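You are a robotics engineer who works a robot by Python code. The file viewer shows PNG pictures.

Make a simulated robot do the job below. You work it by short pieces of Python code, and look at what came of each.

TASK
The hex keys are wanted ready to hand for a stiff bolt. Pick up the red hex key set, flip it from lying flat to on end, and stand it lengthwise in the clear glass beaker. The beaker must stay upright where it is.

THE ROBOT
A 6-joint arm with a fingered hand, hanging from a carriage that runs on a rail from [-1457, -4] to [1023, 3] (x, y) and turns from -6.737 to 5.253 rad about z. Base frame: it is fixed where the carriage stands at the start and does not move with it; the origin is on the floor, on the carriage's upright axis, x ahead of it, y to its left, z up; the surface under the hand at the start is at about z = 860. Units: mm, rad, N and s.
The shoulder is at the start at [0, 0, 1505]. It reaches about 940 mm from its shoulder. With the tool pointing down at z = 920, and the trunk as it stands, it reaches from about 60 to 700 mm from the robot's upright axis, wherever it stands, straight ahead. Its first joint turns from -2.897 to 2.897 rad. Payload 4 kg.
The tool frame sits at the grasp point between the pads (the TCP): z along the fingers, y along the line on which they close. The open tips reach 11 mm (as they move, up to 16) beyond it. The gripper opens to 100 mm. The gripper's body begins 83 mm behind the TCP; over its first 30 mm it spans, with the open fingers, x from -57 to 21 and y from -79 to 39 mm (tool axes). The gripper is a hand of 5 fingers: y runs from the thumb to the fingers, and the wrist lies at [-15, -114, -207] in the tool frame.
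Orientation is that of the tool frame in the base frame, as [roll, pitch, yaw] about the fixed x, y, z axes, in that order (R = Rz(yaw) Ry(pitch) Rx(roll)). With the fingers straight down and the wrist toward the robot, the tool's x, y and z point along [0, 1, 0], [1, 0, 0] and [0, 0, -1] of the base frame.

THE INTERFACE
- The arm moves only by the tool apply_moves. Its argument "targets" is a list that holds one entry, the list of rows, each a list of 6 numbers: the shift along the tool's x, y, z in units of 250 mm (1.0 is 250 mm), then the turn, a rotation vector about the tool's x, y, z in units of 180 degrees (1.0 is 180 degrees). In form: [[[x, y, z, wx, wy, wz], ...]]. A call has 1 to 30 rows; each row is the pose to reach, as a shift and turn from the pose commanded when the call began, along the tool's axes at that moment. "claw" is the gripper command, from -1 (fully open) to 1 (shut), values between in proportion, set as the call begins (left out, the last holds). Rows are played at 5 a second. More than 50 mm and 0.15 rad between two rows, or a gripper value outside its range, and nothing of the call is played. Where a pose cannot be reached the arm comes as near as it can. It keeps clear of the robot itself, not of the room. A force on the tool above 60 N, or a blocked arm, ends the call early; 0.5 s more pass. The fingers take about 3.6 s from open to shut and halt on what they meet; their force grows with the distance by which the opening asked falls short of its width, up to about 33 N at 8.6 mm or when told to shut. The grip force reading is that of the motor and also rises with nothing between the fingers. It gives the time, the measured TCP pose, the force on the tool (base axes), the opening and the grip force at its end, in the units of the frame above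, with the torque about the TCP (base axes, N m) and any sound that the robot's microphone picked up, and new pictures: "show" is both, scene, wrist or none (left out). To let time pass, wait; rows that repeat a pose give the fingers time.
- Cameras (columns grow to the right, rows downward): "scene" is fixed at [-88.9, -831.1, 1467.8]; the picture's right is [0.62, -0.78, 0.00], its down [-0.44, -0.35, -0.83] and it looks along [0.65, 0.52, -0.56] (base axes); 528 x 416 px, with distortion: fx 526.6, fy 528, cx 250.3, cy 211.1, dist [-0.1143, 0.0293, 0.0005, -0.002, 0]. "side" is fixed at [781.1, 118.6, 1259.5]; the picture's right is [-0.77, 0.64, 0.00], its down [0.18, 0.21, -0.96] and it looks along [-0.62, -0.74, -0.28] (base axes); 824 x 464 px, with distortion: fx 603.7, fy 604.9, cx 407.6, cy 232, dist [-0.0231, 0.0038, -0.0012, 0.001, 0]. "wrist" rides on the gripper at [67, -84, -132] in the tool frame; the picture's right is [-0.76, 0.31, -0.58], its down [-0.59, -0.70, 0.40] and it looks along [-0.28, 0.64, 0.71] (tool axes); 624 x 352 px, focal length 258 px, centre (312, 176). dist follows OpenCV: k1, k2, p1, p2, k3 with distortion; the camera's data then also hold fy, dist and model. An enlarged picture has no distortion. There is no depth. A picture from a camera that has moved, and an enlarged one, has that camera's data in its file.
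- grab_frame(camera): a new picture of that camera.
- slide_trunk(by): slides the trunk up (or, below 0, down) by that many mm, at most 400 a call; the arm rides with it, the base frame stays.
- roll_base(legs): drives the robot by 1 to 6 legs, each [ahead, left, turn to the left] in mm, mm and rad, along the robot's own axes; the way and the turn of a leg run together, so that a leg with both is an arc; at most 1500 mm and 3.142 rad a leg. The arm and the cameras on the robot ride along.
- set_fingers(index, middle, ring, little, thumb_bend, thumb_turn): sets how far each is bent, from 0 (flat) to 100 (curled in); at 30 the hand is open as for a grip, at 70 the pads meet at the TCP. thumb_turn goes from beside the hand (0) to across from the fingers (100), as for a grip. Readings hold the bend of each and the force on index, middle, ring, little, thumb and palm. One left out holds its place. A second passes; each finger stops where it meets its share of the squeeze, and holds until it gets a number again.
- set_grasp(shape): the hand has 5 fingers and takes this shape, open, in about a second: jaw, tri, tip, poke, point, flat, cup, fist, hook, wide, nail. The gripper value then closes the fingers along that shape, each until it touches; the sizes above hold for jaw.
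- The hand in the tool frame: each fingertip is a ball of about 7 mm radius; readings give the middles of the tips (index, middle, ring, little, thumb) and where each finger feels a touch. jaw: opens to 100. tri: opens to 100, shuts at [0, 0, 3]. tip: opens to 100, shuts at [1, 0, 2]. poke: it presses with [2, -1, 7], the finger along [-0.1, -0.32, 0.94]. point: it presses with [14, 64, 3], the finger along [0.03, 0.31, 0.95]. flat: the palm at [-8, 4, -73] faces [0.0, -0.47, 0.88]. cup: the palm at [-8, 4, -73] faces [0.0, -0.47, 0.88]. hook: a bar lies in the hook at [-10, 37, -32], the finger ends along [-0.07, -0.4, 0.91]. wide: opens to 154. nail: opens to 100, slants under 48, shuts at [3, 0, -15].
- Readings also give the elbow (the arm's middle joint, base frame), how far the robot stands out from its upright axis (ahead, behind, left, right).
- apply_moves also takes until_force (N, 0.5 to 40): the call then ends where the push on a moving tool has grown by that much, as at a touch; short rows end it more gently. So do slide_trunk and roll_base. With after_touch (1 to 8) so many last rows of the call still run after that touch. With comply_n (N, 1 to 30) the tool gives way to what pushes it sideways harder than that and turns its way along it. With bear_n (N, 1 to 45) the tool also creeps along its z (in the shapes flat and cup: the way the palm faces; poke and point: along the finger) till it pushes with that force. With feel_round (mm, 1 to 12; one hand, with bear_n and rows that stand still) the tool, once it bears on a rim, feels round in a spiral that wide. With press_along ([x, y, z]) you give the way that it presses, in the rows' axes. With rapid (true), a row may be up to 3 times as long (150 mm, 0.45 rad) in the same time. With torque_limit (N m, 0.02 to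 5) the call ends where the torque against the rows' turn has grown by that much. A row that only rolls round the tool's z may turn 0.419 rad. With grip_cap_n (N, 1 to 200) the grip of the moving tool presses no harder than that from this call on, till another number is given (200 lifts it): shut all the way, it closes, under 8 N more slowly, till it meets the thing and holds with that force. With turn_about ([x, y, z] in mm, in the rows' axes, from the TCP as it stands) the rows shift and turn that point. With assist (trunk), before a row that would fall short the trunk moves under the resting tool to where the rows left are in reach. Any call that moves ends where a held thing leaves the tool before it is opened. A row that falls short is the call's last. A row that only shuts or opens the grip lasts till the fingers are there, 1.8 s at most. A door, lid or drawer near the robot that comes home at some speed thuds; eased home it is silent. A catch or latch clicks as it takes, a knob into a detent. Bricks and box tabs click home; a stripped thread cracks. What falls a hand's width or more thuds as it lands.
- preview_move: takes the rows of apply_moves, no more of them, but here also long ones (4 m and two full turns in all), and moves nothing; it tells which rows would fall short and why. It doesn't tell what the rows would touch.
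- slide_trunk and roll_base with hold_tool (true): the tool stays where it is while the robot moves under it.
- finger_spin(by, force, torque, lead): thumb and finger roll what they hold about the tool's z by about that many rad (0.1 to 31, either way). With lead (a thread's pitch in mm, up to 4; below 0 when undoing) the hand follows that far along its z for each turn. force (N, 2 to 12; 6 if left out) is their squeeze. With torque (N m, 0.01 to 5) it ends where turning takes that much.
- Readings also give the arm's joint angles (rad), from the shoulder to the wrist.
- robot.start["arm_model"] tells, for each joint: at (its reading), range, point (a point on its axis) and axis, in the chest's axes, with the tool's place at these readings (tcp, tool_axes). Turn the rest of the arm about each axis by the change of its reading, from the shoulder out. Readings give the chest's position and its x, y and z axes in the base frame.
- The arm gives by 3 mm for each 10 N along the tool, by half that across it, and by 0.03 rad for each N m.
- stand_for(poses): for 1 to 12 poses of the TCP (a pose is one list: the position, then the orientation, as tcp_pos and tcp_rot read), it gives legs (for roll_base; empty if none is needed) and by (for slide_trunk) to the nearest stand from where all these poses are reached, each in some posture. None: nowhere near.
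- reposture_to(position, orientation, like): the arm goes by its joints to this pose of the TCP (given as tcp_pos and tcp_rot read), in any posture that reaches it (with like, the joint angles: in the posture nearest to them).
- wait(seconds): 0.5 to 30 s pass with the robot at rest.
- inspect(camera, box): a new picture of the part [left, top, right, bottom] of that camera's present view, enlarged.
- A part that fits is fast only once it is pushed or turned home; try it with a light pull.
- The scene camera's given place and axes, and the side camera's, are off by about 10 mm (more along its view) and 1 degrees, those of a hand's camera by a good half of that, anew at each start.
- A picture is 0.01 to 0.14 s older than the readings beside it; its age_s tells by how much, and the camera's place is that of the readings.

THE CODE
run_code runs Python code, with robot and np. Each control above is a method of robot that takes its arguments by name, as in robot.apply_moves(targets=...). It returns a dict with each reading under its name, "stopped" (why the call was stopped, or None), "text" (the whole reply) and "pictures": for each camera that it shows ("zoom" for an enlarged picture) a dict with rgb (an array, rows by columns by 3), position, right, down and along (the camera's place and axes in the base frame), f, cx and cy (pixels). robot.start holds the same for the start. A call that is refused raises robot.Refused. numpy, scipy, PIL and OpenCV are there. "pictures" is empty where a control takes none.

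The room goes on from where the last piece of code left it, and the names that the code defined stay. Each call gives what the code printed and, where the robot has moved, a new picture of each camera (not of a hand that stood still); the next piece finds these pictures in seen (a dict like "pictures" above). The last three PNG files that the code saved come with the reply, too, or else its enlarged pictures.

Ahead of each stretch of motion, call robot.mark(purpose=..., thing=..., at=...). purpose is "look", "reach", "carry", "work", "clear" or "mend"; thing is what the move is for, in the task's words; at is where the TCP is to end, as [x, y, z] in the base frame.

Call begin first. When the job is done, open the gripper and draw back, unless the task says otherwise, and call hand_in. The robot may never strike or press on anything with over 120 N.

Request:
begin()

```text
The code runs in /workdir/runs/start0.
time_s: 0.0
tcp_pos: [569.1, -342.0, 1185.3]
tcp_rot: [-3.141, 0.0, 1.572]
wrist_force: [0.2, 1.0, 0.2]
ft_torque: [0.01, 0.01, -0.01]
finger_gap: 99.8
finger_force: 0.1
shape: jaw
bend: [30.0, 30.0, 30.0, 30.0, 30.0, 98.0]
finger forces: [0.1, 0.1, 0.1, 0.0, 0.1, 0.0]
fingertips: [[6.0, 55.0, -0.4], [-11.4, 57.1, 3.8], [-27.6, 56.7, 0.4], [-43.7, 52.5, -21.6], [0.0, -58.1, 2.4]]
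joint angles: [0.799, 0.942, 0.0, 1.059, -1.459, -1.122, 0.761]
elbow: [225.5, -228.2, 1319.4]
trunk travel left (down, up): [-458.0, 142.0]
robot x, y, heading: [-0.3, 2.2, -0.001]
stands out: [640.0, 100.0, 100.0, 468.0]
chest position: [0.8, -0.9, 1504.9]
chest axes: [[1.0, 0.0, 0.0], [0.0, 1.0, 0.0], [0.0, 0.0, 1.0]]
at 0 s; pictures: scene, wrist, side
```

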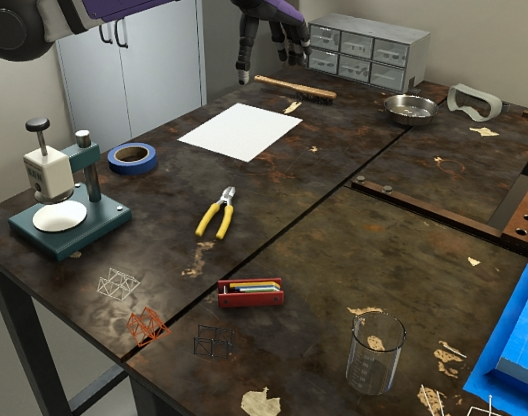

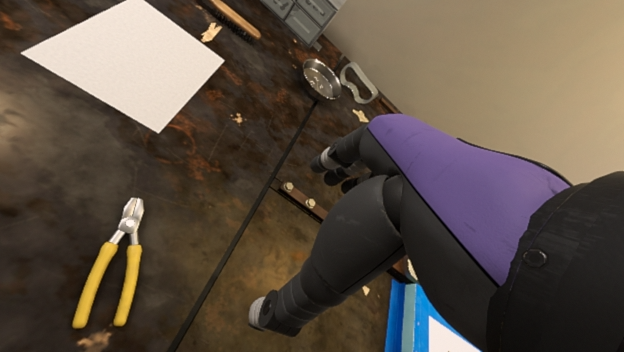

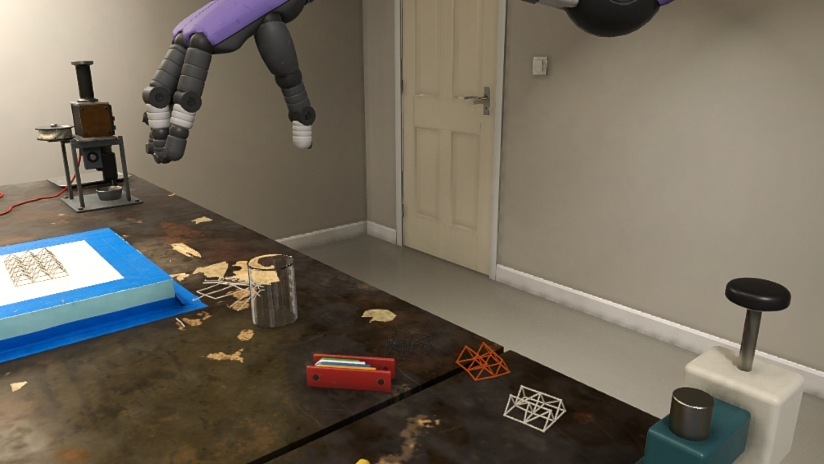

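```python
import json
print({k:(v if k!='pictures' else None) for k,v in robot.start.items()})
for c,p in robot.start['pictures'].items():
    print(c,{k:v for k,v in p.items() if k!='rgb'})
z1=robot.inspect(camera='scene',box=[205,255,301,331])
z2=robot.inspect(camera='side',box=[285,335,421,411])
z3=robot.inspect(camera='scene',box=[315,300,445,402])
print(z1['text']); print({k:v for k,v in z1['pictures']['zoom'].items() if k!='rgb'}, z1['pictures']['zoom']['rgb'].shape)
```

```text
{'stopped': None, 'text': 'time_s: 0.0\ntcp_pos: [569.1, -342.0, 1185.3]\ntcp_rot: [-3.141, 0.0, 1.572]\nwrist_force: [0.2, 1.0, 0.2]\nft_torque: [0.01, 0.01, -0.01]\nfinger_gap: 99.8\nfinger_force: 0.1\nshape: jaw\nbend: [30.0, 30.0, 30.0, 30.0, 30.0, 98.0]\nfinger forces: [0.1, 0.1, 0.1, 0.0, 0.1, 0.0]\nfingertips: [[6.0, 55.0, -0.4], [-11.4, 57.1, 3.8], [-27.6, 56.7, 0.4], [-43.7, 52.5, -21.6], [0.0, -58.1, 2.4]]\njoint angles: [0.799, 0.942, 0.0, 1.059, -1.459, -1.122, 0.761]\nelbow: [225.5, -228.2, 1319.4]\ntrunk travel left (down, up): [-458.0, 142.0]\nrobot x, y, heading: [-0.3, 2.2, -0.001]\nstands out: [640.0, 100.0, 100.0, 468.0]\nchest position: [0.8, -0.9, 1504.9]\nchest axes: [[1.0, 0.0, 0.0], [0.0, 1.0, 0.0], [0.0, 0.0, 1.0]]', 'time_s': 0.0, 'tcp_pos': [569.1, -342.0, 1185.3], 'tcp_rot': [-3.141, 0.0, 1.572], 'wrist_force': [0.2, 1.0, 0.2], 'ft_torque': [0.01, 0.01, -0.01], 'finger_gap': 99.8, 'finger_force': 0.1, 'shape': 'jaw', 'bend': [30.0, 30.0, 30.0, 30.0, 30.0, 98.0], 'finger forces': [0.1, 0.1, 0.1, 0.0, 0.1, 0.0], 'fingertips': [[6.0, 55.0, -0.4], [-11.4, 57.1, 3.8], [-27.6, 56.7, 0.4], [-43.7, 52.5, -21.6], [0.0, -58.1, 2.4]], 'joint angles': [0.799, 0.942, 0.0, 1.059, -1.459, -1.122, 0.761], 'elbow': [225.5, -228.2, 1319.4], 'trunk travel left (down, up)': [-458.0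, 142.0], 'robot x, y, heading': [-0.3, 2.2, -0.001], 'stands out': [640.0, 100.0, 100.0, 468.0], 'chest position': [0.8, -0.9, 1504.9], 'chest axes': [[1.0, 0.0, 0.0], [0.0, 1.0, 0.0], [0.0, 0.0, 1.0]], 'pictures': None, 'arm_model': {'at': [0.79988, 0.94283, 0.0, 1.05907, -1.45997, -1.12155, 0.76027], 'range': [[-2.86234, 2.86234], [-1.15192, 2.16421], [0.0, 0.0], [0.03491, 2.56563], [-1.46608, 1.46608], [-2.00713, 2.00713], [-3.00197, 3.00197]], 'point': [[0.0, 0.0, 102.8], [0.0, 0.0, 0.0], [62.8, -64.6, -65.4], [224.6, -231.2, -187.7], [393.6, -405.2, -117.4], [454.8, -356.8, -113.8], [496.9, -356.8, -169.7]], 'axis': [[0.0, 0.0, -1.0], [-0.7173, -0.6968, 0.0], [0.0, 0.0, 0.0], [-0.7173, -0.6968, 0.0], [0.2911, -0.2997, -0.9085], [0.5498, -0.7248, 0.4152], [0.6023, -0.0005, -0.7983]], 'slides': [False, False, False, False, False, False, False], 'tcp': [569.1, -341.9, -320.7], 'tool_axes': [[0.0003, 1.0, -0.0003], [1.0, -0.0003, 0.0006], [0.0006, -0.0003, -1.0]]}}
scene {'position': array([ -88.9, -831.1, 1467.8]), 'right': array([ 0.6236, -0.7817,  0.    ]), 'down': array([-0.4352, -0.3472, -0.8307]), 'along': array([ 0.6494,  0.518 , -0.5567]), 'f': 526.6, 'cx': 250.3, 'cy': 211.1, 'fy': 528.0, 'dist': array([-0.1143,  0.0293,  0.0005, -0.002 ,  0.    ]), 'model': 'radial', 'age_s': 0.097}
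wrist {'position': array([ 484.6, -275.2, 1317.1]), 'right': array([ 0.3051, -0.7572,  0.5776]), 'down': array([-0.7025, -0.5884, -0.4004]), 'along': array([ 0.643 , -0.2835, -0.7114]), 'f': 258.0, 'cx': 312.0, 'cy': 176.0, 'age_s': 0.024}
side {'position': array([ 781.1,  118.6, 1259.5]), 'right': array([-0.7668,  0.6419,  0.    ]), 'down': array([ 0.1781,  0.2128, -0.9607]), 'along': array([-0.6167, -0.7367, -0.2775]), 'f': 603.7, 'cx': 407.6, 'cy': 232.0, 'fy': 604.9, 'dist': array([-0.0231,  0.0038, -0.0012,  0.001 ,  0.    ]), 'model': 'radial', 'age_s': 0.045}
5.46 times; it has an f, cx and cy of its own
{'position': array([ -88.9, -831.1, 1467.8]), 'right': array([ 0.6236, -0.7817,  0.    ]), 'down': array([-0.4352, -0.3472, -0.8307]), 'along': array([ 0.6494,  0.518 , -0.5567]), 'f': 2876.3, 'cx': 248.7, 'cy': -239.3, 'age_s': 0.097} (419, 528, 3)
at 0 s; pictures: 002_zoom.png, 003_zoom.png, 004_zoom.png
```

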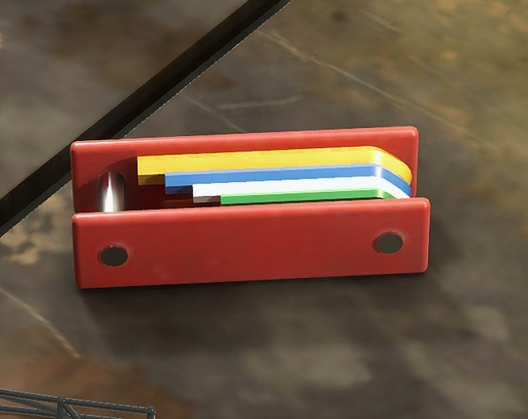

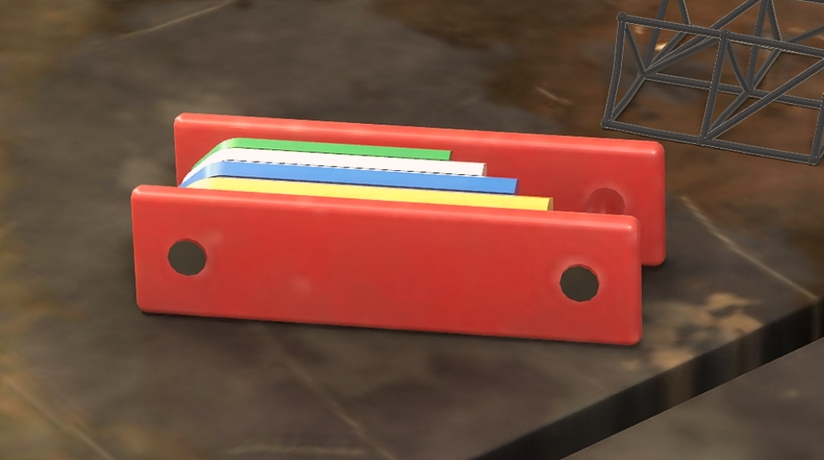

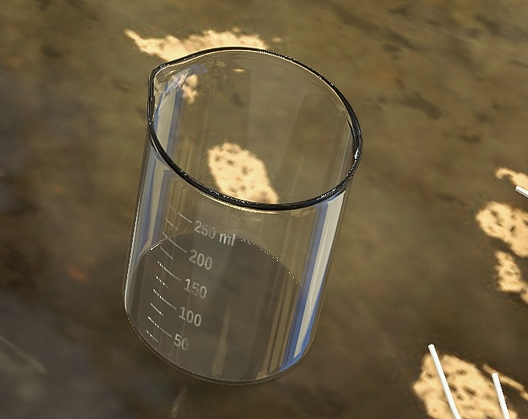

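```python
import cv2
from scipy.spatial.transform import Rotation as Rot
from PIL import Image, ImageDraw
def ray(p,u,v):
    fy=p.get('fy',p['f'])
    if 'dist' in p:
        K=np.array([[p['f'],0,p['cx']],[0,fy,p['cy']],[0,0,1]])
        x,y=cv2.undistortPoints(np.array([[[u,v]]],float),K,np.array(p['dist']))[0,0]
    else:
        x,y=(u-p['cx'])/p['f'],(v-p['cy'])/fy
    d=np.array(p['right'])*x+np.array(p['down'])*y+np.array(p['along'])
    return np.array(p['position'],float),d/np.linalg.norm(d)
def onz(p,u,v,z):
    o,d=ray(p,u,v); return o+d*(z-o[2])/d[2]
def tri(*obs):
    A=np.zeros((3,3));b=np.zeros(3);rs=[]
    for p,u,v in obs:
        o,d=ray(p,u,v);M=np.eye(3)-np.outer(d,d);A+=M;b+=M@o;rs.append((o,M))
    X=np.linalg.solve(A,b)
    return X,[round(float(np.linalg.norm(M@(X-o))),1) for o,M in rs]
def proj(p,X):
    X=np.atleast_2d(X)-np.array(p['position'])
    z=X@np.array(p['along']);x=X@np.array(p['right'])/z;y=X@np.array(p['down'])/z
    if 'dist' in p:
        k1,k2,p1,p2,k3=p['dist'];r2=x*x+y*y;s=1+k1*r2+k2*r2*r2+k3*r2**3
        x,y=x*s+2*p1*x*y+p2*(r2+2*x*x),y*s+p1*(r2+2*y*y)+2*p2*x*y
    return np.c_[x*p['f']+p['cx'],y*p.get('fy',p['f'])+p['cy']]
np.set_printoptions(precision=2,suppress=True)
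Z1=z1['pictures']['zoom'];Z2=z2['pictures']['zoom'];Z3=z3['pictures']['zoom']
pairs={'near plate top, free end':((73,215),(664,142)),'near plate top, hinge end':((429,198),(175,114)),'far plate top, free':((71,142),(639,219)),'far plate top, hinge':((417,127),(132,188))}
for k,(a,b) in pairs.items(): print(k,tri((Z1,*a),(Z2,*b)))
for a in [(79,289),(428,271)]: print(onz(Z1,*a,860))
for a in [(138,311),(641,345),(665,265)]: print(onz(Z2,*a,860))
z4=robot.inspect(camera='side',box=[195,245,355,335]);Z4=z4['pictures']['zoom']
z5=robot.inspect(camera='side',box=[360,310,600,445]);Z5=z5['pictures']['zoom']
z6=robot.inspect(camera='scene',box=[85,255,245,381]);Z6=z6['pictures']['zoom']
```

```text
near plate top, free end (array([ 358.87, -410.07,  900.55]), [0.4, 0.4])
near plate top, hinge end (array([ 429.32, -485.56,  900.11]), [1.0, 1.0])
far plate top, free (array([ 382.31, -388.65,  900.32]), [0.5, 0.5])
far plate top, hinge (array([ 452.45, -464.44,  899.82]), [0.8, 0.8])
[ 367.56 -402.34  860.  ]
[ 438.6  -479.17  860.  ]
[ 442.79 -483.31  860.  ]
[ 370.01 -404.88  860.  ]
[ 345.95 -426.91  860.  ]
at 0 s; pictures: 005_zoom.png, 006_zoom.png, 007_zoom.png
```

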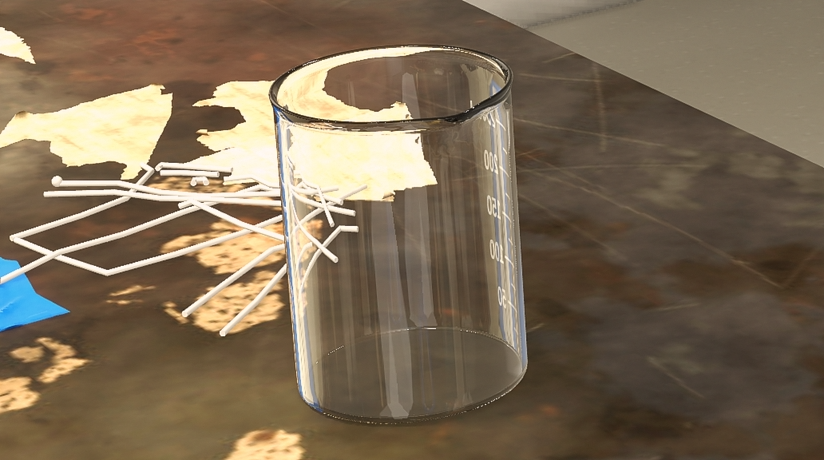

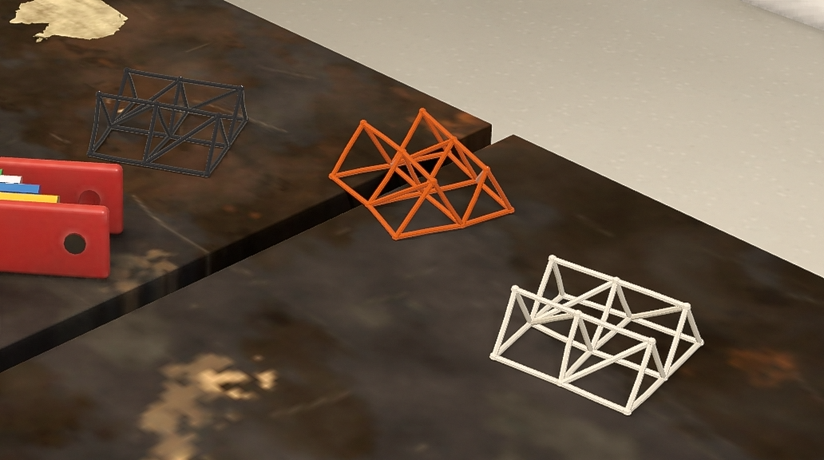

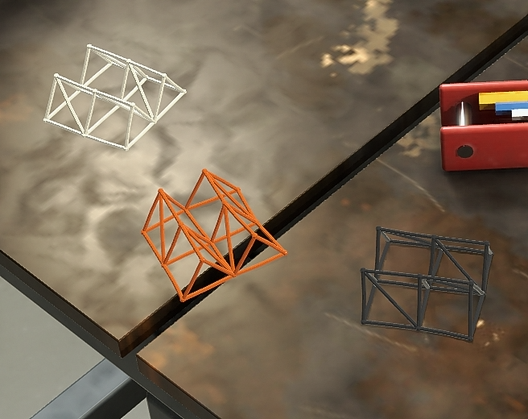

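```python
def Rm(r): return Rot.from_euler('xyz',r).as_matrix()
s=robot.start
P0=np.array(s['tcp_pos']);R0=Rm(s['tcp_rot'])
tips=np.array(s['fingertips'])@R0.T+P0
print(tips)
def show(p,pts,name,col=(0,255,0),r=3,lines=None):
    im=Image.fromarray(p['rgb'].astype(np.uint8));d=ImageDraw.Draw(im)
    if len(pts):
      for u,v in proj(p,pts): d.ellipse([u-r,v-r,u+r,v+r],outline=col)
    for L in (lines or []):
        d.line([tuple(q) for q in proj(p,L)],fill=col,width=1)
    im.save(name)
H1=robot.inspect(camera='scene',box=[225,15,321,91])['pictures']['zoom']
H2=robot.inspect(camera='side',box=[130,70,330,182])['pictures']['zoom']
show(H1,tips,'h1.png');show(H2,tips,'h2.png')
H3=robot.inspect(camera='wrist',box=[230,130,400,345])['pictures']['zoom']
show(H3,tips,'h3.png')
```

```text
[[ 624.09 -335.93 1185.67]
 [ 626.21 -353.33 1181.47]
 [ 625.83 -369.53 1184.87]
 [ 621.67 -385.64 1206.87]
 [ 511.   -342.07 1182.93]]
at 0 s; pictures: h1.png, h2.png, h3.png
```

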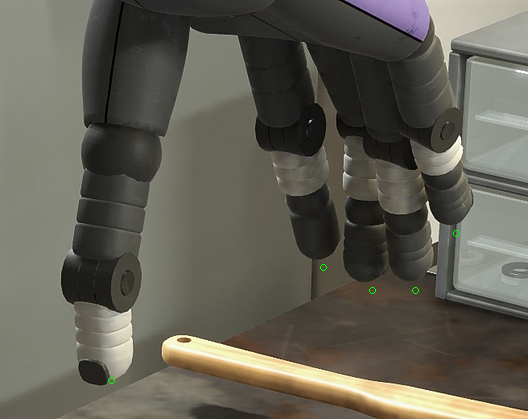

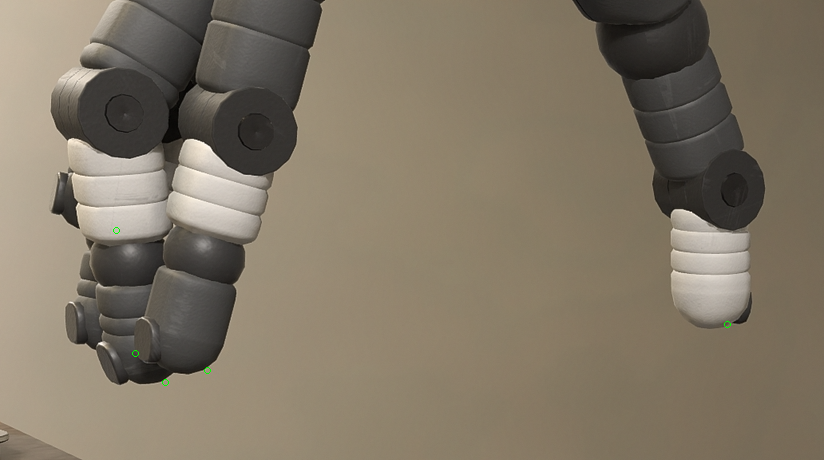

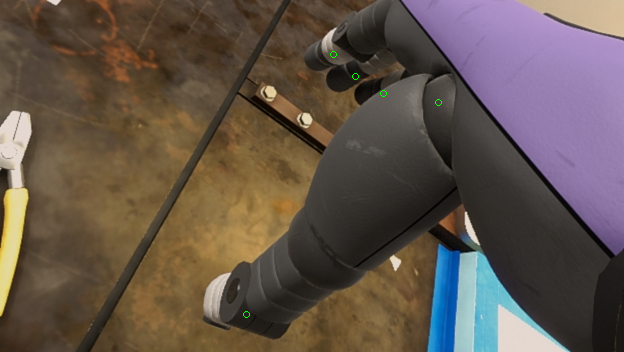

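```python
A1=robot.inspect(camera='scene',box=[170,70,330,196])['pictures']['zoom']
A2=robot.inspect(camera='wrist',box=[0,0,300,169])['pictures']['zoom']
A3=robot.inspect(camera='scene',box=[335,160,495,286])['pictures']['zoom']
```

```text
at 0 s; pictures: 011_zoom.png, 012_zoom.png, 013_zoom.png
```

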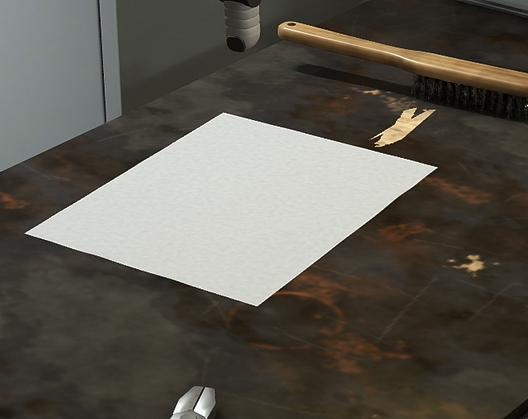

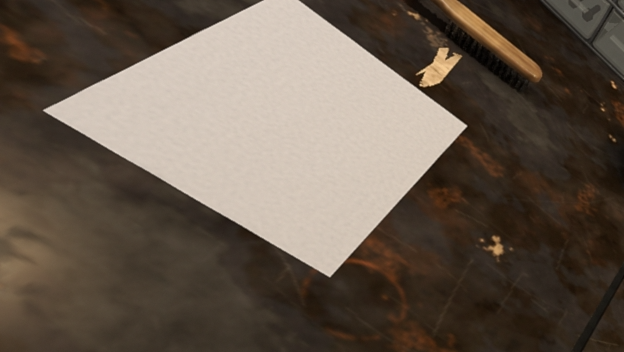

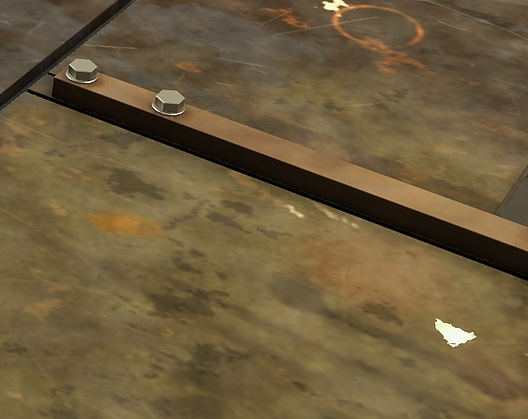

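```python
B1=robot.inspect(camera='scene',box=[165,175,295,277])['pictures']['zoom']
B2=robot.inspect(camera='wrist',box=[0,183,300,352])['pictures']['zoom']
B3=robot.inspect(camera='side',box=[0,270,260,416])['pictures']['zoom']
```

```text
at 0 s; pictures: 014_zoom.png, 015_zoom.png, 016_zoom.png
```

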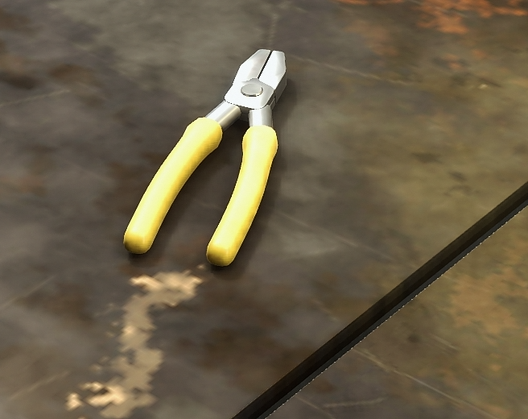

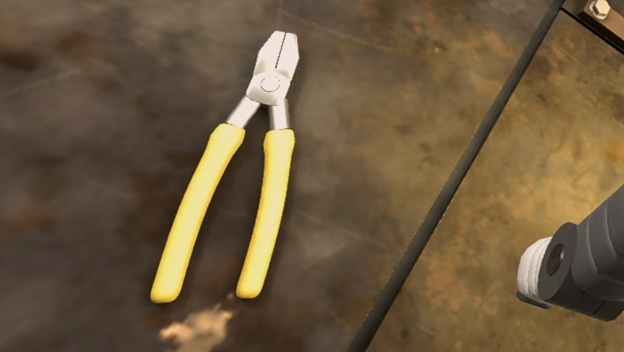

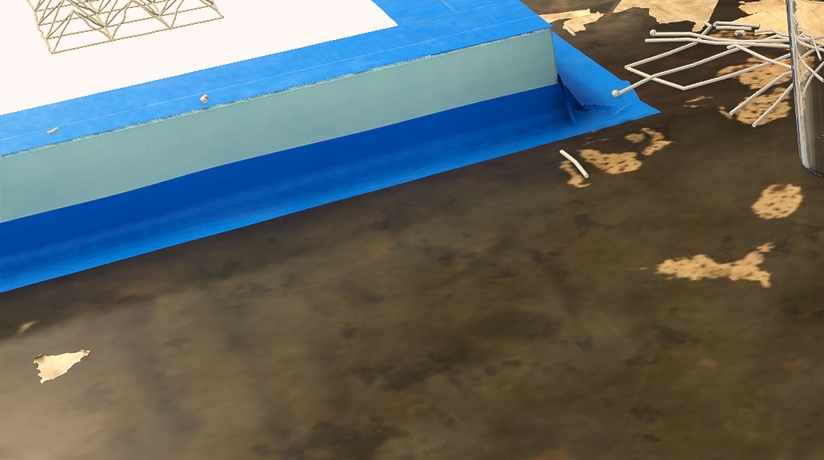

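```python
C1=robot.inspect(camera='scene',box=[398,314,528,416])['pictures']['zoom']
C2=robot.inspect(camera='scene',box=[180,314,310,416])['pictures']['zoom']
C3=robot.inspect(camera='side',box=[330,295,470,374])['pictures']['zoom']
```

```text
at 0 s; pictures: 017_zoom.png, 018_zoom.png, 019_zoom.png
```

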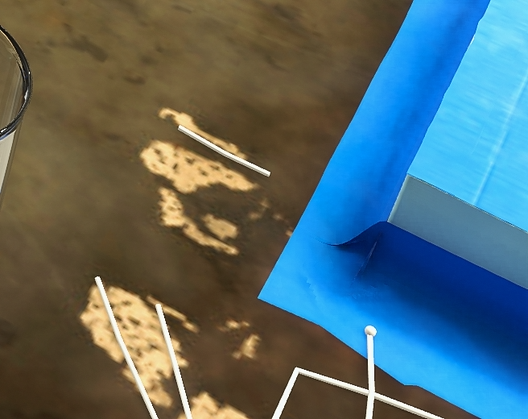

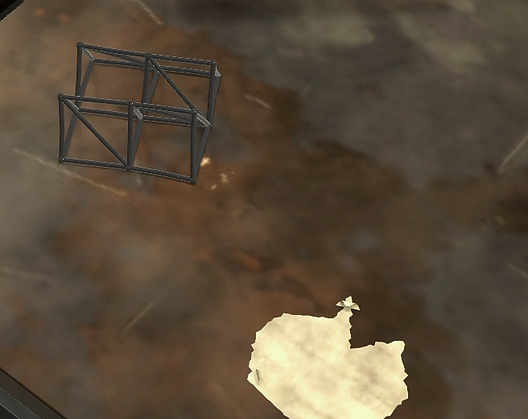

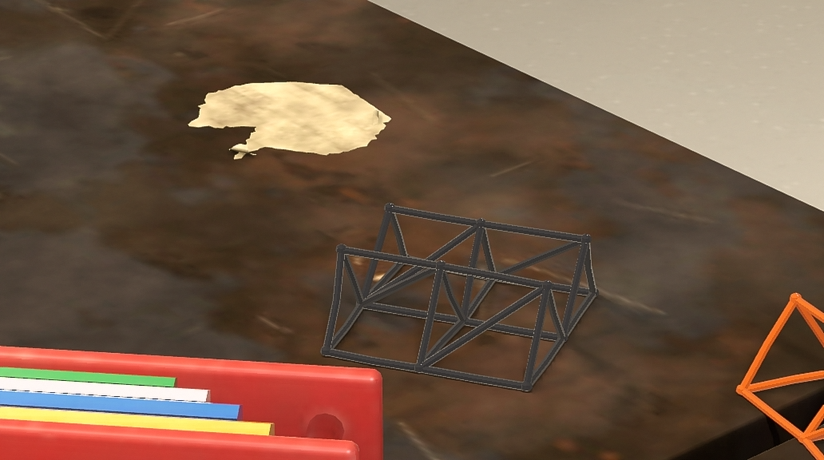

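```python
from scipy.optimize import least_squares
# observations: (cam, pic, u, v)
S,D,W='scene','side','wrist'
pts={
 'k1':([(S,Z1,73,215),(D,Z2,664,142)],None),
 'k2':([(S,Z1,429,198),(D,Z2,175,114)],None),
 'k3':([(S,Z1,71,142),(D,Z2,639,219)],None),
 'k4':([(S,Z1,417,127),(D,Z2,132,188)],None),
 'pa':([(S,A1,25,233.5),(W,A2,43,110)],0.3),
 'pb':([(S,A1,257.5,306),(W,A2,330.5,277)],0.3),
 'pc':([(S,A1,438,167.5),(W,A2,467,126)],0.3),
 'spot':([(S,A1,475,265),(W,A2,497,249)],0),
 'plier':([(S,B1,252,88),(W,B2,270,83.5)],None),
 'bolt1':([(S,A3,82,65),(W,H3,267,92)],None),
 'bolt2':([(S,A3,169,97),(W,H3,304,119)],None),
 'chip':([(S,A3,455,346.5),(D,B3,89.5,351)],None),
 'tape':([(S,C1,258,298),(D,B3,661,112)],0.3),
 'blk':([(S,C1,407.5,174),(D,B3,551,28)],None),
 'st1':([(S,C1,180,127),(D,B3,587,177)],None),
 'st2':([(S,C1,269,174),(D,B3,561,151)],None),
 'ball':([(S,C1,370,330),(D,Z4,57,181)],None),
 'w1':([(S,C1,98,278),(D,Z4,223,333)],None),
 'w2':([(S,C1,159,306),(D,Z4,184,315)],None),
 'b1':([(S,C2,80,44),(D,C3,547,285)],None),
 'b2':([(S,C2,214,62),(D,C3,342,247)],None),
 'b3':([(S,C2,61,96),(D,C3,587,238)],None),
 'b4':([(S,C2,194,112),(D,C3,389,206)],None),
 'b5':([(S,C2,62,160),(D,C3,594,293)],1.5),
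 'tp':([(S,C2,403,342),(D,C3,189,125)],0.3),
 'wl1':([(S,Z6,90,46),(D,Z5,652,341)],None),
 'wl2':([(S,Z6,56,75),(D,Z5,687,306)],None),
 'wl3':([(S,Z6,45,119),(D,Z5,701,342)],1.5),
 'wl4':([(S,Z6,185,91),(D,Z5,493,356)],1.5),
 'o1':([(S,Z6,205,171),(D,Z5,431,186)],None),
 'o2':([(S,Z6,286,253),(D,Z5,333,176)],1.5),
}
del pts['chip']
known=[(S,H1,105,356,tips[4]),(S,H1,317,238,tips[0]),(S,H1,365,261,tips[1]),(S,H1,410,261,tips[2]),(S,H1,451,205,tips[3]),
 (D,H2,711,294,tips[4]),(D,H2,188,340,tips[0]),(D,H2,143,350,tips[1]),
 (W,H3,317,57,tips[0]),(W,H3,340,78,tips[1]),(W,H3,368,94,tips[2])]
cams=[S,D,W]
def corr(p,c):
    q=dict(p);B=np.array([p['right'],p['down'],p['along']]).T
    B2_=B@Rot.from_rotvec(c[3:]).as_matrix()
    q['position']=np.array(p['position'])+B@c[:3];q['right'],q['down'],q['along']=B2_.T
    return q
names=list(pts)
X0=[tri(*[(p,u,v) for c,p,u,v in pts[n][0]])[0] for n in names]
basef={S:526.6,D:603.7,W:258}
def res(x,verbose=False):
    C={c:x[6*i:6*i+6] for i,c in enumerate(cams)};zt=x[18];X=x[19:].reshape(-1,3);r=[]
    for c in cams:
        k=0.6 if c==W else 1
        r+=list(C[c][:3]/(k*np.array([6,6,10])))+list(C[c][3:]/(k*0.012))
    r.append((zt-860)/6)
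    for n,Xi in zip(names,X):
        rr=[]
        for c,p,u,v in pts[n][0]:
            rr+=list((proj(corr(p,C[c]),Xi)[0]-[u,v])/p['f']*basef[c]/0.4)
        if pts[n][1] is not None: rr.append((Xi[2]-zt-pts[n][1])/0.7)
        if verbose: print(n,Xi,np.array(rr))
        r+=rr
    for c,p,u,v,Xi in known:
        rr=(proj(corr(p,C[c]),Xi)[0]-[u,v])/p['f']*basef[c]/(2 if c==W else 1)
        if verbose: print(c,rr)
        r+=list(rr)
    return np.array(r)
sol=least_squares(res,np.r_[np.zeros(18),860,np.ravel(X0)],loss='soft_l1',x_scale='jac')
res(sol.x,True);CC={c:sol.x[6*i:6*i+6] for i,c in enumerate(cams)};print({c:(v[:3],np.degrees(v[3:])) for c,v in CC.items()},sol.x[18])
PX=dict(zip(names,sol.x[19:].reshape(-1,3)))
```

```text
k1 [ 355.23 -410.97  891.07] [-0.23  0.04 -0.18 -0.02]
k2 [ 425.16 -488.08  890.81] [ 0.21 -0.08  0.17  0.05]
k3 [ 378.7  -389.91  890.85] [ 0.15 -0.03  0.11  0.01]
k4 [ 448.31 -467.25  890.5 ] [ 0.26 -0.1   0.2   0.06]
pa [732.63  59.62 862.81] [ 0.    0.45  0.03 -0.15  0.14]
pb [ 755.3  -153.71  862.8 ] [ 0.58  0.13 -0.36 -0.04  0.12]
pc [1031.61 -125.19  862.62] [ 0.13 -0.68 -0.23  0.33 -0.13]
spot [ 905.05 -242.59  862.4 ] [ 0.14 -0.15 -0.16  0.09 -0.02]
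plier [ 595.33 -224.4   878.21] [ 0.01 -0.   -0.    0.  ]
bolt1 [ 818.46 -413.16  885.9 ] [-0.85  0.64  1.35 -0.38]
bolt2 [ 818.44 -478.33  885.92] [-0.19  0.17  0.26 -0.12]
tape [ 441.39 -787.17  862.68] [-0.04  0.01 -0.04 -0.06 -0.05]
blk [ 483.22 -814.57  912.2 ] [ 0.16 -0.14  0.2   0.15]
st1 [ 500.88 -734.55  862.94] [-0.53  0.38 -0.57 -0.33]
st2 [ 499.65 -770.8   863.42] [ 0.17 -0.13  0.19  0.12]
ball [ 426.78 -824.07  892.53] [ 0.43 -0.32  0.65  0.38]
w1 [ 412.63 -737.78  863.52] [-0.27  0.17 -0.33 -0.17]
w2 [ 415.32 -760.05  863.04] [-0.18  0.12 -0.22 -0.12]
b1 [ 292.92 -427.11  884.08] [ 0.06 -0.01  0.06  0.  ]
b2 [ 316.87 -472.67  884.38] [-0.23  0.04 -0.21 -0.02]
b3 [ 269.81 -438.94  884.08] [-0.18  0.02 -0.17 -0.  ]
b4 [ 294.26 -482.46  884.2 ] [ 0.21 -0.04  0.21  0.02]
b5 [ 260.2  -446.7   863.66] [-0.17 -0.11 -0.15 -0.21 -0.36]
tp [ 275.42 -590.19  862.79] [ 0.19 -0.02  0.22  0.12  0.1 ]
wl1 [ 292.78 -219.84  884.09] [-0.45 -0.07 -0.27  0.07]
wl2 [ 267.38 -224.55  884.25] [ 0.18  0.03  0.12 -0.03]
wl3 [ 254.41 -226.63  864.12] [0.12 0.17 0.07 0.1  0.3 ]
wl4 [ 313.52 -267.16  863.95] [-0.18  0.02 -0.12  0.04  0.06]
o1 [ 269.29 -335.65  882.69] [ 1.12  0.03  0.75 -0.08]
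o2 [ 267.02 -389.34  863.82] [-0.7  -0.04 -0.57 -0.04 -0.13]
scene [ 0.19 -0.35]
scene [ 0.07 -0.09]
scene [ 0.27 -0.13]
scene [-0.07 -0.08]
scene [-0.12 -0.37]
side [ 0.18 -0.26]
side [-0.34 -0.19]
side [0.16 0.47]
wrist [0.48 0.3 ]
wrist [-0.15  0.25]
wrist [-0.69  0.26]
{'scene': (array([ 0.01, -5.34, -4.66]), array([-0.95,  0.03,  0.34])), 'side': (array([-2.1 ,  3.45,  3.72]), array([-0.33,  0.45,  0.34])), 'wrist': (array([  4.94,   0.48, -11.94]), array([ 0.37,  0.53, -0.28]))} 862.4136547460377
at 0 s; pictures: none, as the robot has not moved
```

```python
ZT=sol.x[18]
cZ3=corr(Z3,CC[S]);cZ4=corr(Z4,CC[D])
rim3=[(240,49),(300,66),(340,98),(360,140),(352,178),(320,200),(280,207),(230,200),(190,180),(160,150),(150,120),(200,54)]
rim4=[(272,93),(290,72),(340,53),(410,46),(470,52),(505,66),(510,82),(400,126),(340,125),(295,116)]
base3=[(125,310),(140,342),(180,371),(240,384),(285,373),(305,352)]
base4=[(305,402),(340,418),(390,423),(450,416),(500,397),(524,375)]
def rs(x):
    cx,cy,r,h,rb=x;o=[]
    for p,L in((cZ3,rim3),(cZ4,rim4)):
        for u,v in L: o.append(np.linalg.norm(onz(p,u,v,h)[:2]-[cx,cy])-r)
    for p,L in((cZ3,base3),(cZ4,base4)):
        for u,v in L: o.append(np.linalg.norm(onz(p,u,v,ZT+1)[:2]-[cx,cy])-rb)
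    return o
b=least_squares(rs,[400,-680,35,960,35]);print(b.x,b.fun)
BK=b.x[:2]
K=np.array([PX[k] for k in('k1','k2','k3','k4')]);KC=K.mean(0);U=(K[1]+K[3]-K[0]-K[2])/2;print(KC,U,np.linalg.norm(U),np.linalg.norm(K[2]-K[0]));U[2]=0;U/=np.linalg.norm(U);print(U,np.degrees(np.arctan2(U[1],U[0])))
print(onz(corr(Z1,CC[S]),79,289,ZT),onz(corr(Z1,CC[S]),428,271,ZT),onz(corr(Z2,CC[D]),138,311,ZT),onz(corr(Z2,CC[D]),641,345,ZT))
F=robot.grab_frame(camera='side')['pictures']
h=robot.inspect(camera='side',box=[100,0,420,180])
h=robot.inspect(camera='scene',box=[0,0,330,260])
```

```text
[ 382.55 -670.56   34.91  956.62   33.76] [ 0.04 -0.73 -1.2  -0.59  0.45 -0.01 -0.44 -0.33 -0.36 -0.11 -0.5  -0.16
 -0.48  0.25  1.97  1.02 -0.44 -0.41 -0.48  2.1   0.5  -0.09  0.36  0.95
 -0.05 -0.42  0.13 -0.33  0.23 -0.09 -0.2  -0.19 -0.37 -0.01]
[ 401.85 -439.05  890.81] [ 69.77 -77.22  -0.3 ] 104.07319321996124 31.536226652491997
[ 0.67 -0.74  0.  ] -47.90225667973175
[ 354.81 -412.44  862.41] [ 424.43 -489.2   862.41] [ 448.52 -467.46  862.41] [ 378.59 -390.    862.41]
at 0 s; pictures: 021_zoom.png, 022_zoom.png
```

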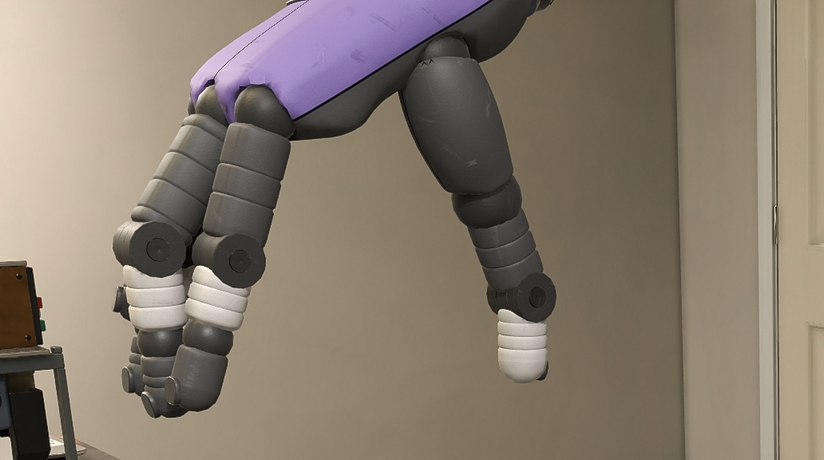

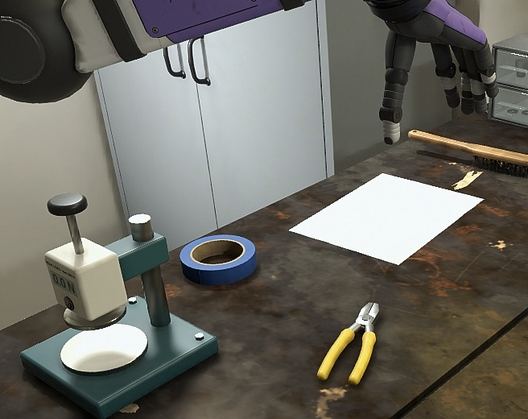

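```python
am=robot.start['arm_model'];q0=np.array(am['at']);rng=np.array(am['range']);PT=np.array(am['point']);AX=np.array(am['axis'])
act=[0,1,3,4,5,6]
def fk(q,chest=np.array([0.8,-0.9,1504.9])):
    R=np.eye(3);t=np.zeros(3);P={}
    for i in act:
        P[i]=R@PT[i]+t+chest
        Ri=Rot.from_rotvec(AX[i]/np.linalg.norm(AX[i])*(q[i]-q0[i])).as_matrix()
        t=t+R@(PT[i]-Ri@PT[i]);R=R@Ri
    return R@np.array(am['tcp'])+t+chest,R@np.array(am['tool_axes']).T,P
def ik(p,R,chest=np.array([0.8,-0.9,1504.9]),qi=None):
    def f(x):
        q=np.zeros(7);q[act]=x;pp,RR,_=fk(q,chest)
        return np.r_[pp-p,200*Rot.from_matrix(RR@R.T).as_rotvec()]
    best=None
    seeds=[qi] if qi is not None else [q0,np.array([.8,1,0,1,0,-1,0]),np.array([.8,1,0,1,1,-1,-1.5]),np.array([.8,1,0,1,0,-.3,1.5])]
    for s_ in seeds:
        r=least_squares(f,np.clip(np.array(s_)[act],rng[act,0]+1e-4,rng[act,1]-1e-4),bounds=(rng[act,0],rng[act,1]))
        if best is None or r.cost<best.cost-1e-6:best=r
        if best.cost<1e-4:break
    q=np.zeros(7);q[act]=best.x;return q,np.sqrt(2*best.cost)
cS=corr(robot.start['pictures'][S],CC[S]);cD=corr(robot.start['pictures'][D],CC[D])
print('gauge knob',tri((cS,38,123),(cD,757,290)),'post',tri((cS,82,134),(cD,692,397)))
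ez=np.array([0,0,1.]);N=np.array([-U[1],U[0],0])
def Rpick(a):
    z=np.sin(a)*U-np.cos(a)*ez;y=-N;return np.c_[np.cross(y,z),y,z]
def Rplace(a,psi):
    w=np.array([np.cos(psi),np.sin(psi),0]);z=-np.sin(a)*ez+np.cos(a)*w;x=-np.cos(a)*ez-np.sin(a)*w
    return np.c_[x,np.cross(z,x),z]
G=KC-U*43;G[2]=ZT+15
for cx,cz in[(0,0),(0,-100),(150,0),(150,-100),(300,0),(300,-100),(450,0)]:
    ch=np.array([0.8+cx,-0.9,1504.9+cz]);print('stand',cx,cz)
    for a in(35,):
        q,e=ik(G,Rpick(np.radians(a)),ch);P=fk(q,ch)[2];print('  pick',a,q,round(e,1),'elbow',P[3],'j4',P[4],'wr',P[5])
        for psi in(-150,-120,-90):
            q,e=ik(np.r_[BK,962],Rplace(np.radians(a),np.radians(psi)),ch);P=fk(q,ch)[2];print('   place',psi,q,round(e,1),'elbow',P[3],'wr',P[5])
```

```text
gauge knob (array([ 326.52,  -29.23, 1090.51]), [0.5, 0.5]) post (array([ 408.78,  -30.29, 1036.03]), [0.2, 0.2])
stand 0 0
  pick 35 [ 0.4   0.4   0.    0.8   1.09 -0.58  1.3 ] 0.0 elbow [ 164.22  -70.56 1176.92] j4 [ 365.89 -156.55 1051.57] wr [ 369.93 -233.43 1038.37]
   place -150 [ 0.8   0.91  0.    0.2   0.65 -0.18 -0.68] 77.8 elbow [ 220.54 -228.53 1307.34] wr [ 369.44 -451.09 1136.51]
   place -120 [ 0.89  0.86  0.    0.22  0.34 -0.02 -0.95] 23.5 elbow [ 192.79 -239.88 1292.39] wr [ 339.77 -464.78 1106.78]
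   place -90 [ 1.12  0.85  0.    0.22 -0.25  0.01 -1.31] 6.3 elbow [ 133.7  -273.41 1287.63] wr [ 267.7  -504.37 1096.85]
stand 0 -100
  pick 35 [ 0.39  0.36  0.    1.23  1.39 -0.72  0.83] 0.0 elbow [ 153.62  -62.83 1070.33] j4 [ 385.76 -156.92 1038.09] wr [ 369.92 -233.41 1038.35]
   place -150 [ 0.76  1.04  0.    0.19  0.81 -0.27 -0.78] 45.9 elbow [ 246.42 -234.77 1249.64] wr [ 405.29 -464.16 1112.01]
   place -120 [ 0.86  0.75  0.    0.73  0.47 -0.39 -1.12] 0.0 elbow [ 185.01 -213.21 1159.71] wr [ 364.03 -474.12 1092.96]
   place -90 [ 1.13  0.63  0.    0.95 -0.3  -0.48 -1.17] 0.0 elbow [ 108.02 -226.4  1127.81] wr [ 268.29 -509.69 1092.96]
stand 150 0
  pick 35 [ 0.61 -0.01  0.    1.38  1.01 -0.62  1.09] 0.0 elbow [ 179.35  -20.7  1133.52] j4 [ 374.21 -155.88 1046.73] wr [ 369.92 -233.42 1038.36]
   place -150 [ 0.93  0.86  0.    0.21  0.73 -0.14 -0.74] 22.0 elbow [ 332.2  -245.76 1289.8 ] wr [ 439.38 -478.2  1107.08]
   place -120 [ 1.11  0.49  0.    0.88  0.22 -0.28 -1.12] 0.0 elbow [ 241.83 -186.46 1194.4 ] wr [ 364.03 -474.12 1092.96]
   place -90 [ 1.42  0.54  0.    0.79 -0.54 -0.27 -1.31] 0.0 elbow [ 183.95 -220.6  1205.29] wr [ 268.28 -509.69 1092.95]
stand 150 -100
  pick 35 [ 0.58  0.    0.    1.72  1.31 -0.76  0.66] 0.0 elbow [ 182.93  -21.77 1033.87] j4 [ 394.68 -159.38 1035.33] wr [ 369.92 -233.4  1038.34]
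   place -150 [ 0.89  0.79  0.    0.64  0.93 -0.4  -1.05] 0.0 elbow [ 332.67 -227.05 1170.57] wr [ 464.74 -491.18 1092.97]
   place -120 [ 1.11  0.44  0.    1.27  0.26 -0.61 -1.21] 0.0 elbow [ 236.27 -172.2  1084.77] wr [ 364.03 -474.11 1092.96]
   place -90 [ 1.43  0.48  0.    1.2  -0.65 -0.57 -1.09] 0.0 elbow [ 178.86 -204.67 1093.74] wr [ 268.29 -509.69 1092.97]
stand 300 0
  pick 35 [ 1.11 -0.27  0.    1.64  0.56 -0.55  1.  ] 0.0 elbow [ 272.61   55.65 1137.29] j4 [ 378.56 -156.89 1051.38] wr [ 369.92 -233.42 1038.36]
   place -150 [ 1.16  0.54  0.    0.79  0.66 -0.29 -1.  ] 0.0 elbow [ 390.14 -203.58 1204.79] wr [ 464.74 -491.18 1092.97]
   place -120 [ 1.45  0.33  0.    1.13 -0.1  -0.37 -1.18] 0.0 elbow [ 319.   -155.77 1166.06] wr [ 364.03 -474.11 1092.96]
   place -90 [ 1.75  0.54  0.    0.77 -0.84 -0.31 -1.39] 0.0 elbow [ 261.13 -221.64 1206.85] wr [ 268.28 -509.69 1092.95]
stand 300 -100
  pick 35 [ 1.05 -0.29  0.    1.98  0.78 -0.8   0.75] 0.0 elbow [ 265.54   61.01 1038.77] j4 [ 390.48 -158.35 1031.7 ] wr [ 369.92 -233.41 1038.35]
   place -150 [ 1.14  0.49  0.    1.2   0.78 -0.56 -1.27] 0.0 elbow [ 386.71 -188.62 1094.24] wr [ 464.74 -491.17 1092.96]
   place -120 [ 1.46  0.31  0.    1.46 -0.12 -0.68 -1.14] 0.0 elbow [ 317.64 -149.21 1063.07] wr [ 364.03 -474.11 1092.96]
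   place -90 [ 1.76  0.5   0.    1.19 -0.99 -0.54 -1.06] 0.0 elbow [ 260.65 -207.52 1096.96] wr [ 268.29 -509.69 1092.97]
stand 450 0
  pick 35 [ 1.96 -0.28  0.    1.66 -0.18 -0.52  0.82] 0.0 elbow [ 476.53   61.5  1138.06] j4 [ 385.86 -158.4  1053.19] wr [ 369.92 -233.41 1038.35]
   place -150 [ 1.49  0.39  0.    1.04  0.37 -0.34 -1.11] 0.0 elbow [ 465.82 -175.84 1175.81] wr [ 464.74 -491.18 1092.97]
   place -120 [ 1.82  0.36  0.    1.08 -0.45 -0.36 -1.23] 0.0 elbow [ 409.23 -162.85 1171.47] wr [ 364.03 -474.11 1092.96]
   place -90 [ 2.03  0.83  0.    0.19 -0.99 -0.22 -1.7 ] 6.8 elbow [ 318.25 -269.69 1282.84] wr [ 275.24 -504.44 1097.48]
at 0 s; pictures: none, as the robot has not moved
```

```python
G=KC-U*42.5;G[2]=ZT+15
robot.mark(purpose='reach',thing='red hex key set',at=[float(v) for v in G])
r=robot.set_grasp(shape='tip');print(r['text'])
h=robot.inspect(camera='side',box=[100,0,420,180])
h=robot.inspect(camera='scene',box=[205,0,335,102])
h=robot.inspect(camera='side',box=[500,270,824,464])
```

```text
time_s: 0.9
tcp_pos: [569.1, -342.0, 1185.4]
tcp_rot: [-3.141, 0.0, 1.572]
wrist_force: [-0.8, 0.6, -0.1]
ft_torque: [0.03, -0.01, -0.02]
finger_gap: 99.4
finger_force: 0.1
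shape: tip
bend: [30.0, 90.0, 90.0, 92.0, 29.0, 98.0]
finger forces: [0.1, 0.0, 0.0, 0.0, 0.0, 0.1]
fingertips: [[1.1, 55.3, 0.1], [-9.3, -11.6, -30.0], [-23.5, -15.2, -36.0], [-35.8, -13.7, -42.3], [0.0, -58.1, 2.4]]
joint angles: [0.799, 0.942, 0.0, 1.059, -1.461, -1.122, 0.761]
elbow: [225.5, -228.2, 1319.4]
trunk travel left (down, up): [-458.0, 142.0]
robot x, y, heading: [-0.3, 2.2, -0.001]
stands out: [634.0, 100.0, 100.0, 468.0]
chest position: [0.8, -0.9, 1504.9]
chest axes: [[1.0, 0.0, 0.0], [0.0, 1.0, 0.0], [0.0, 0.0, 1.0]]
at 1 s; pictures: scene, wrist, side, 024_zoom.png, 025_zoom.png, 026_zoom.png
```

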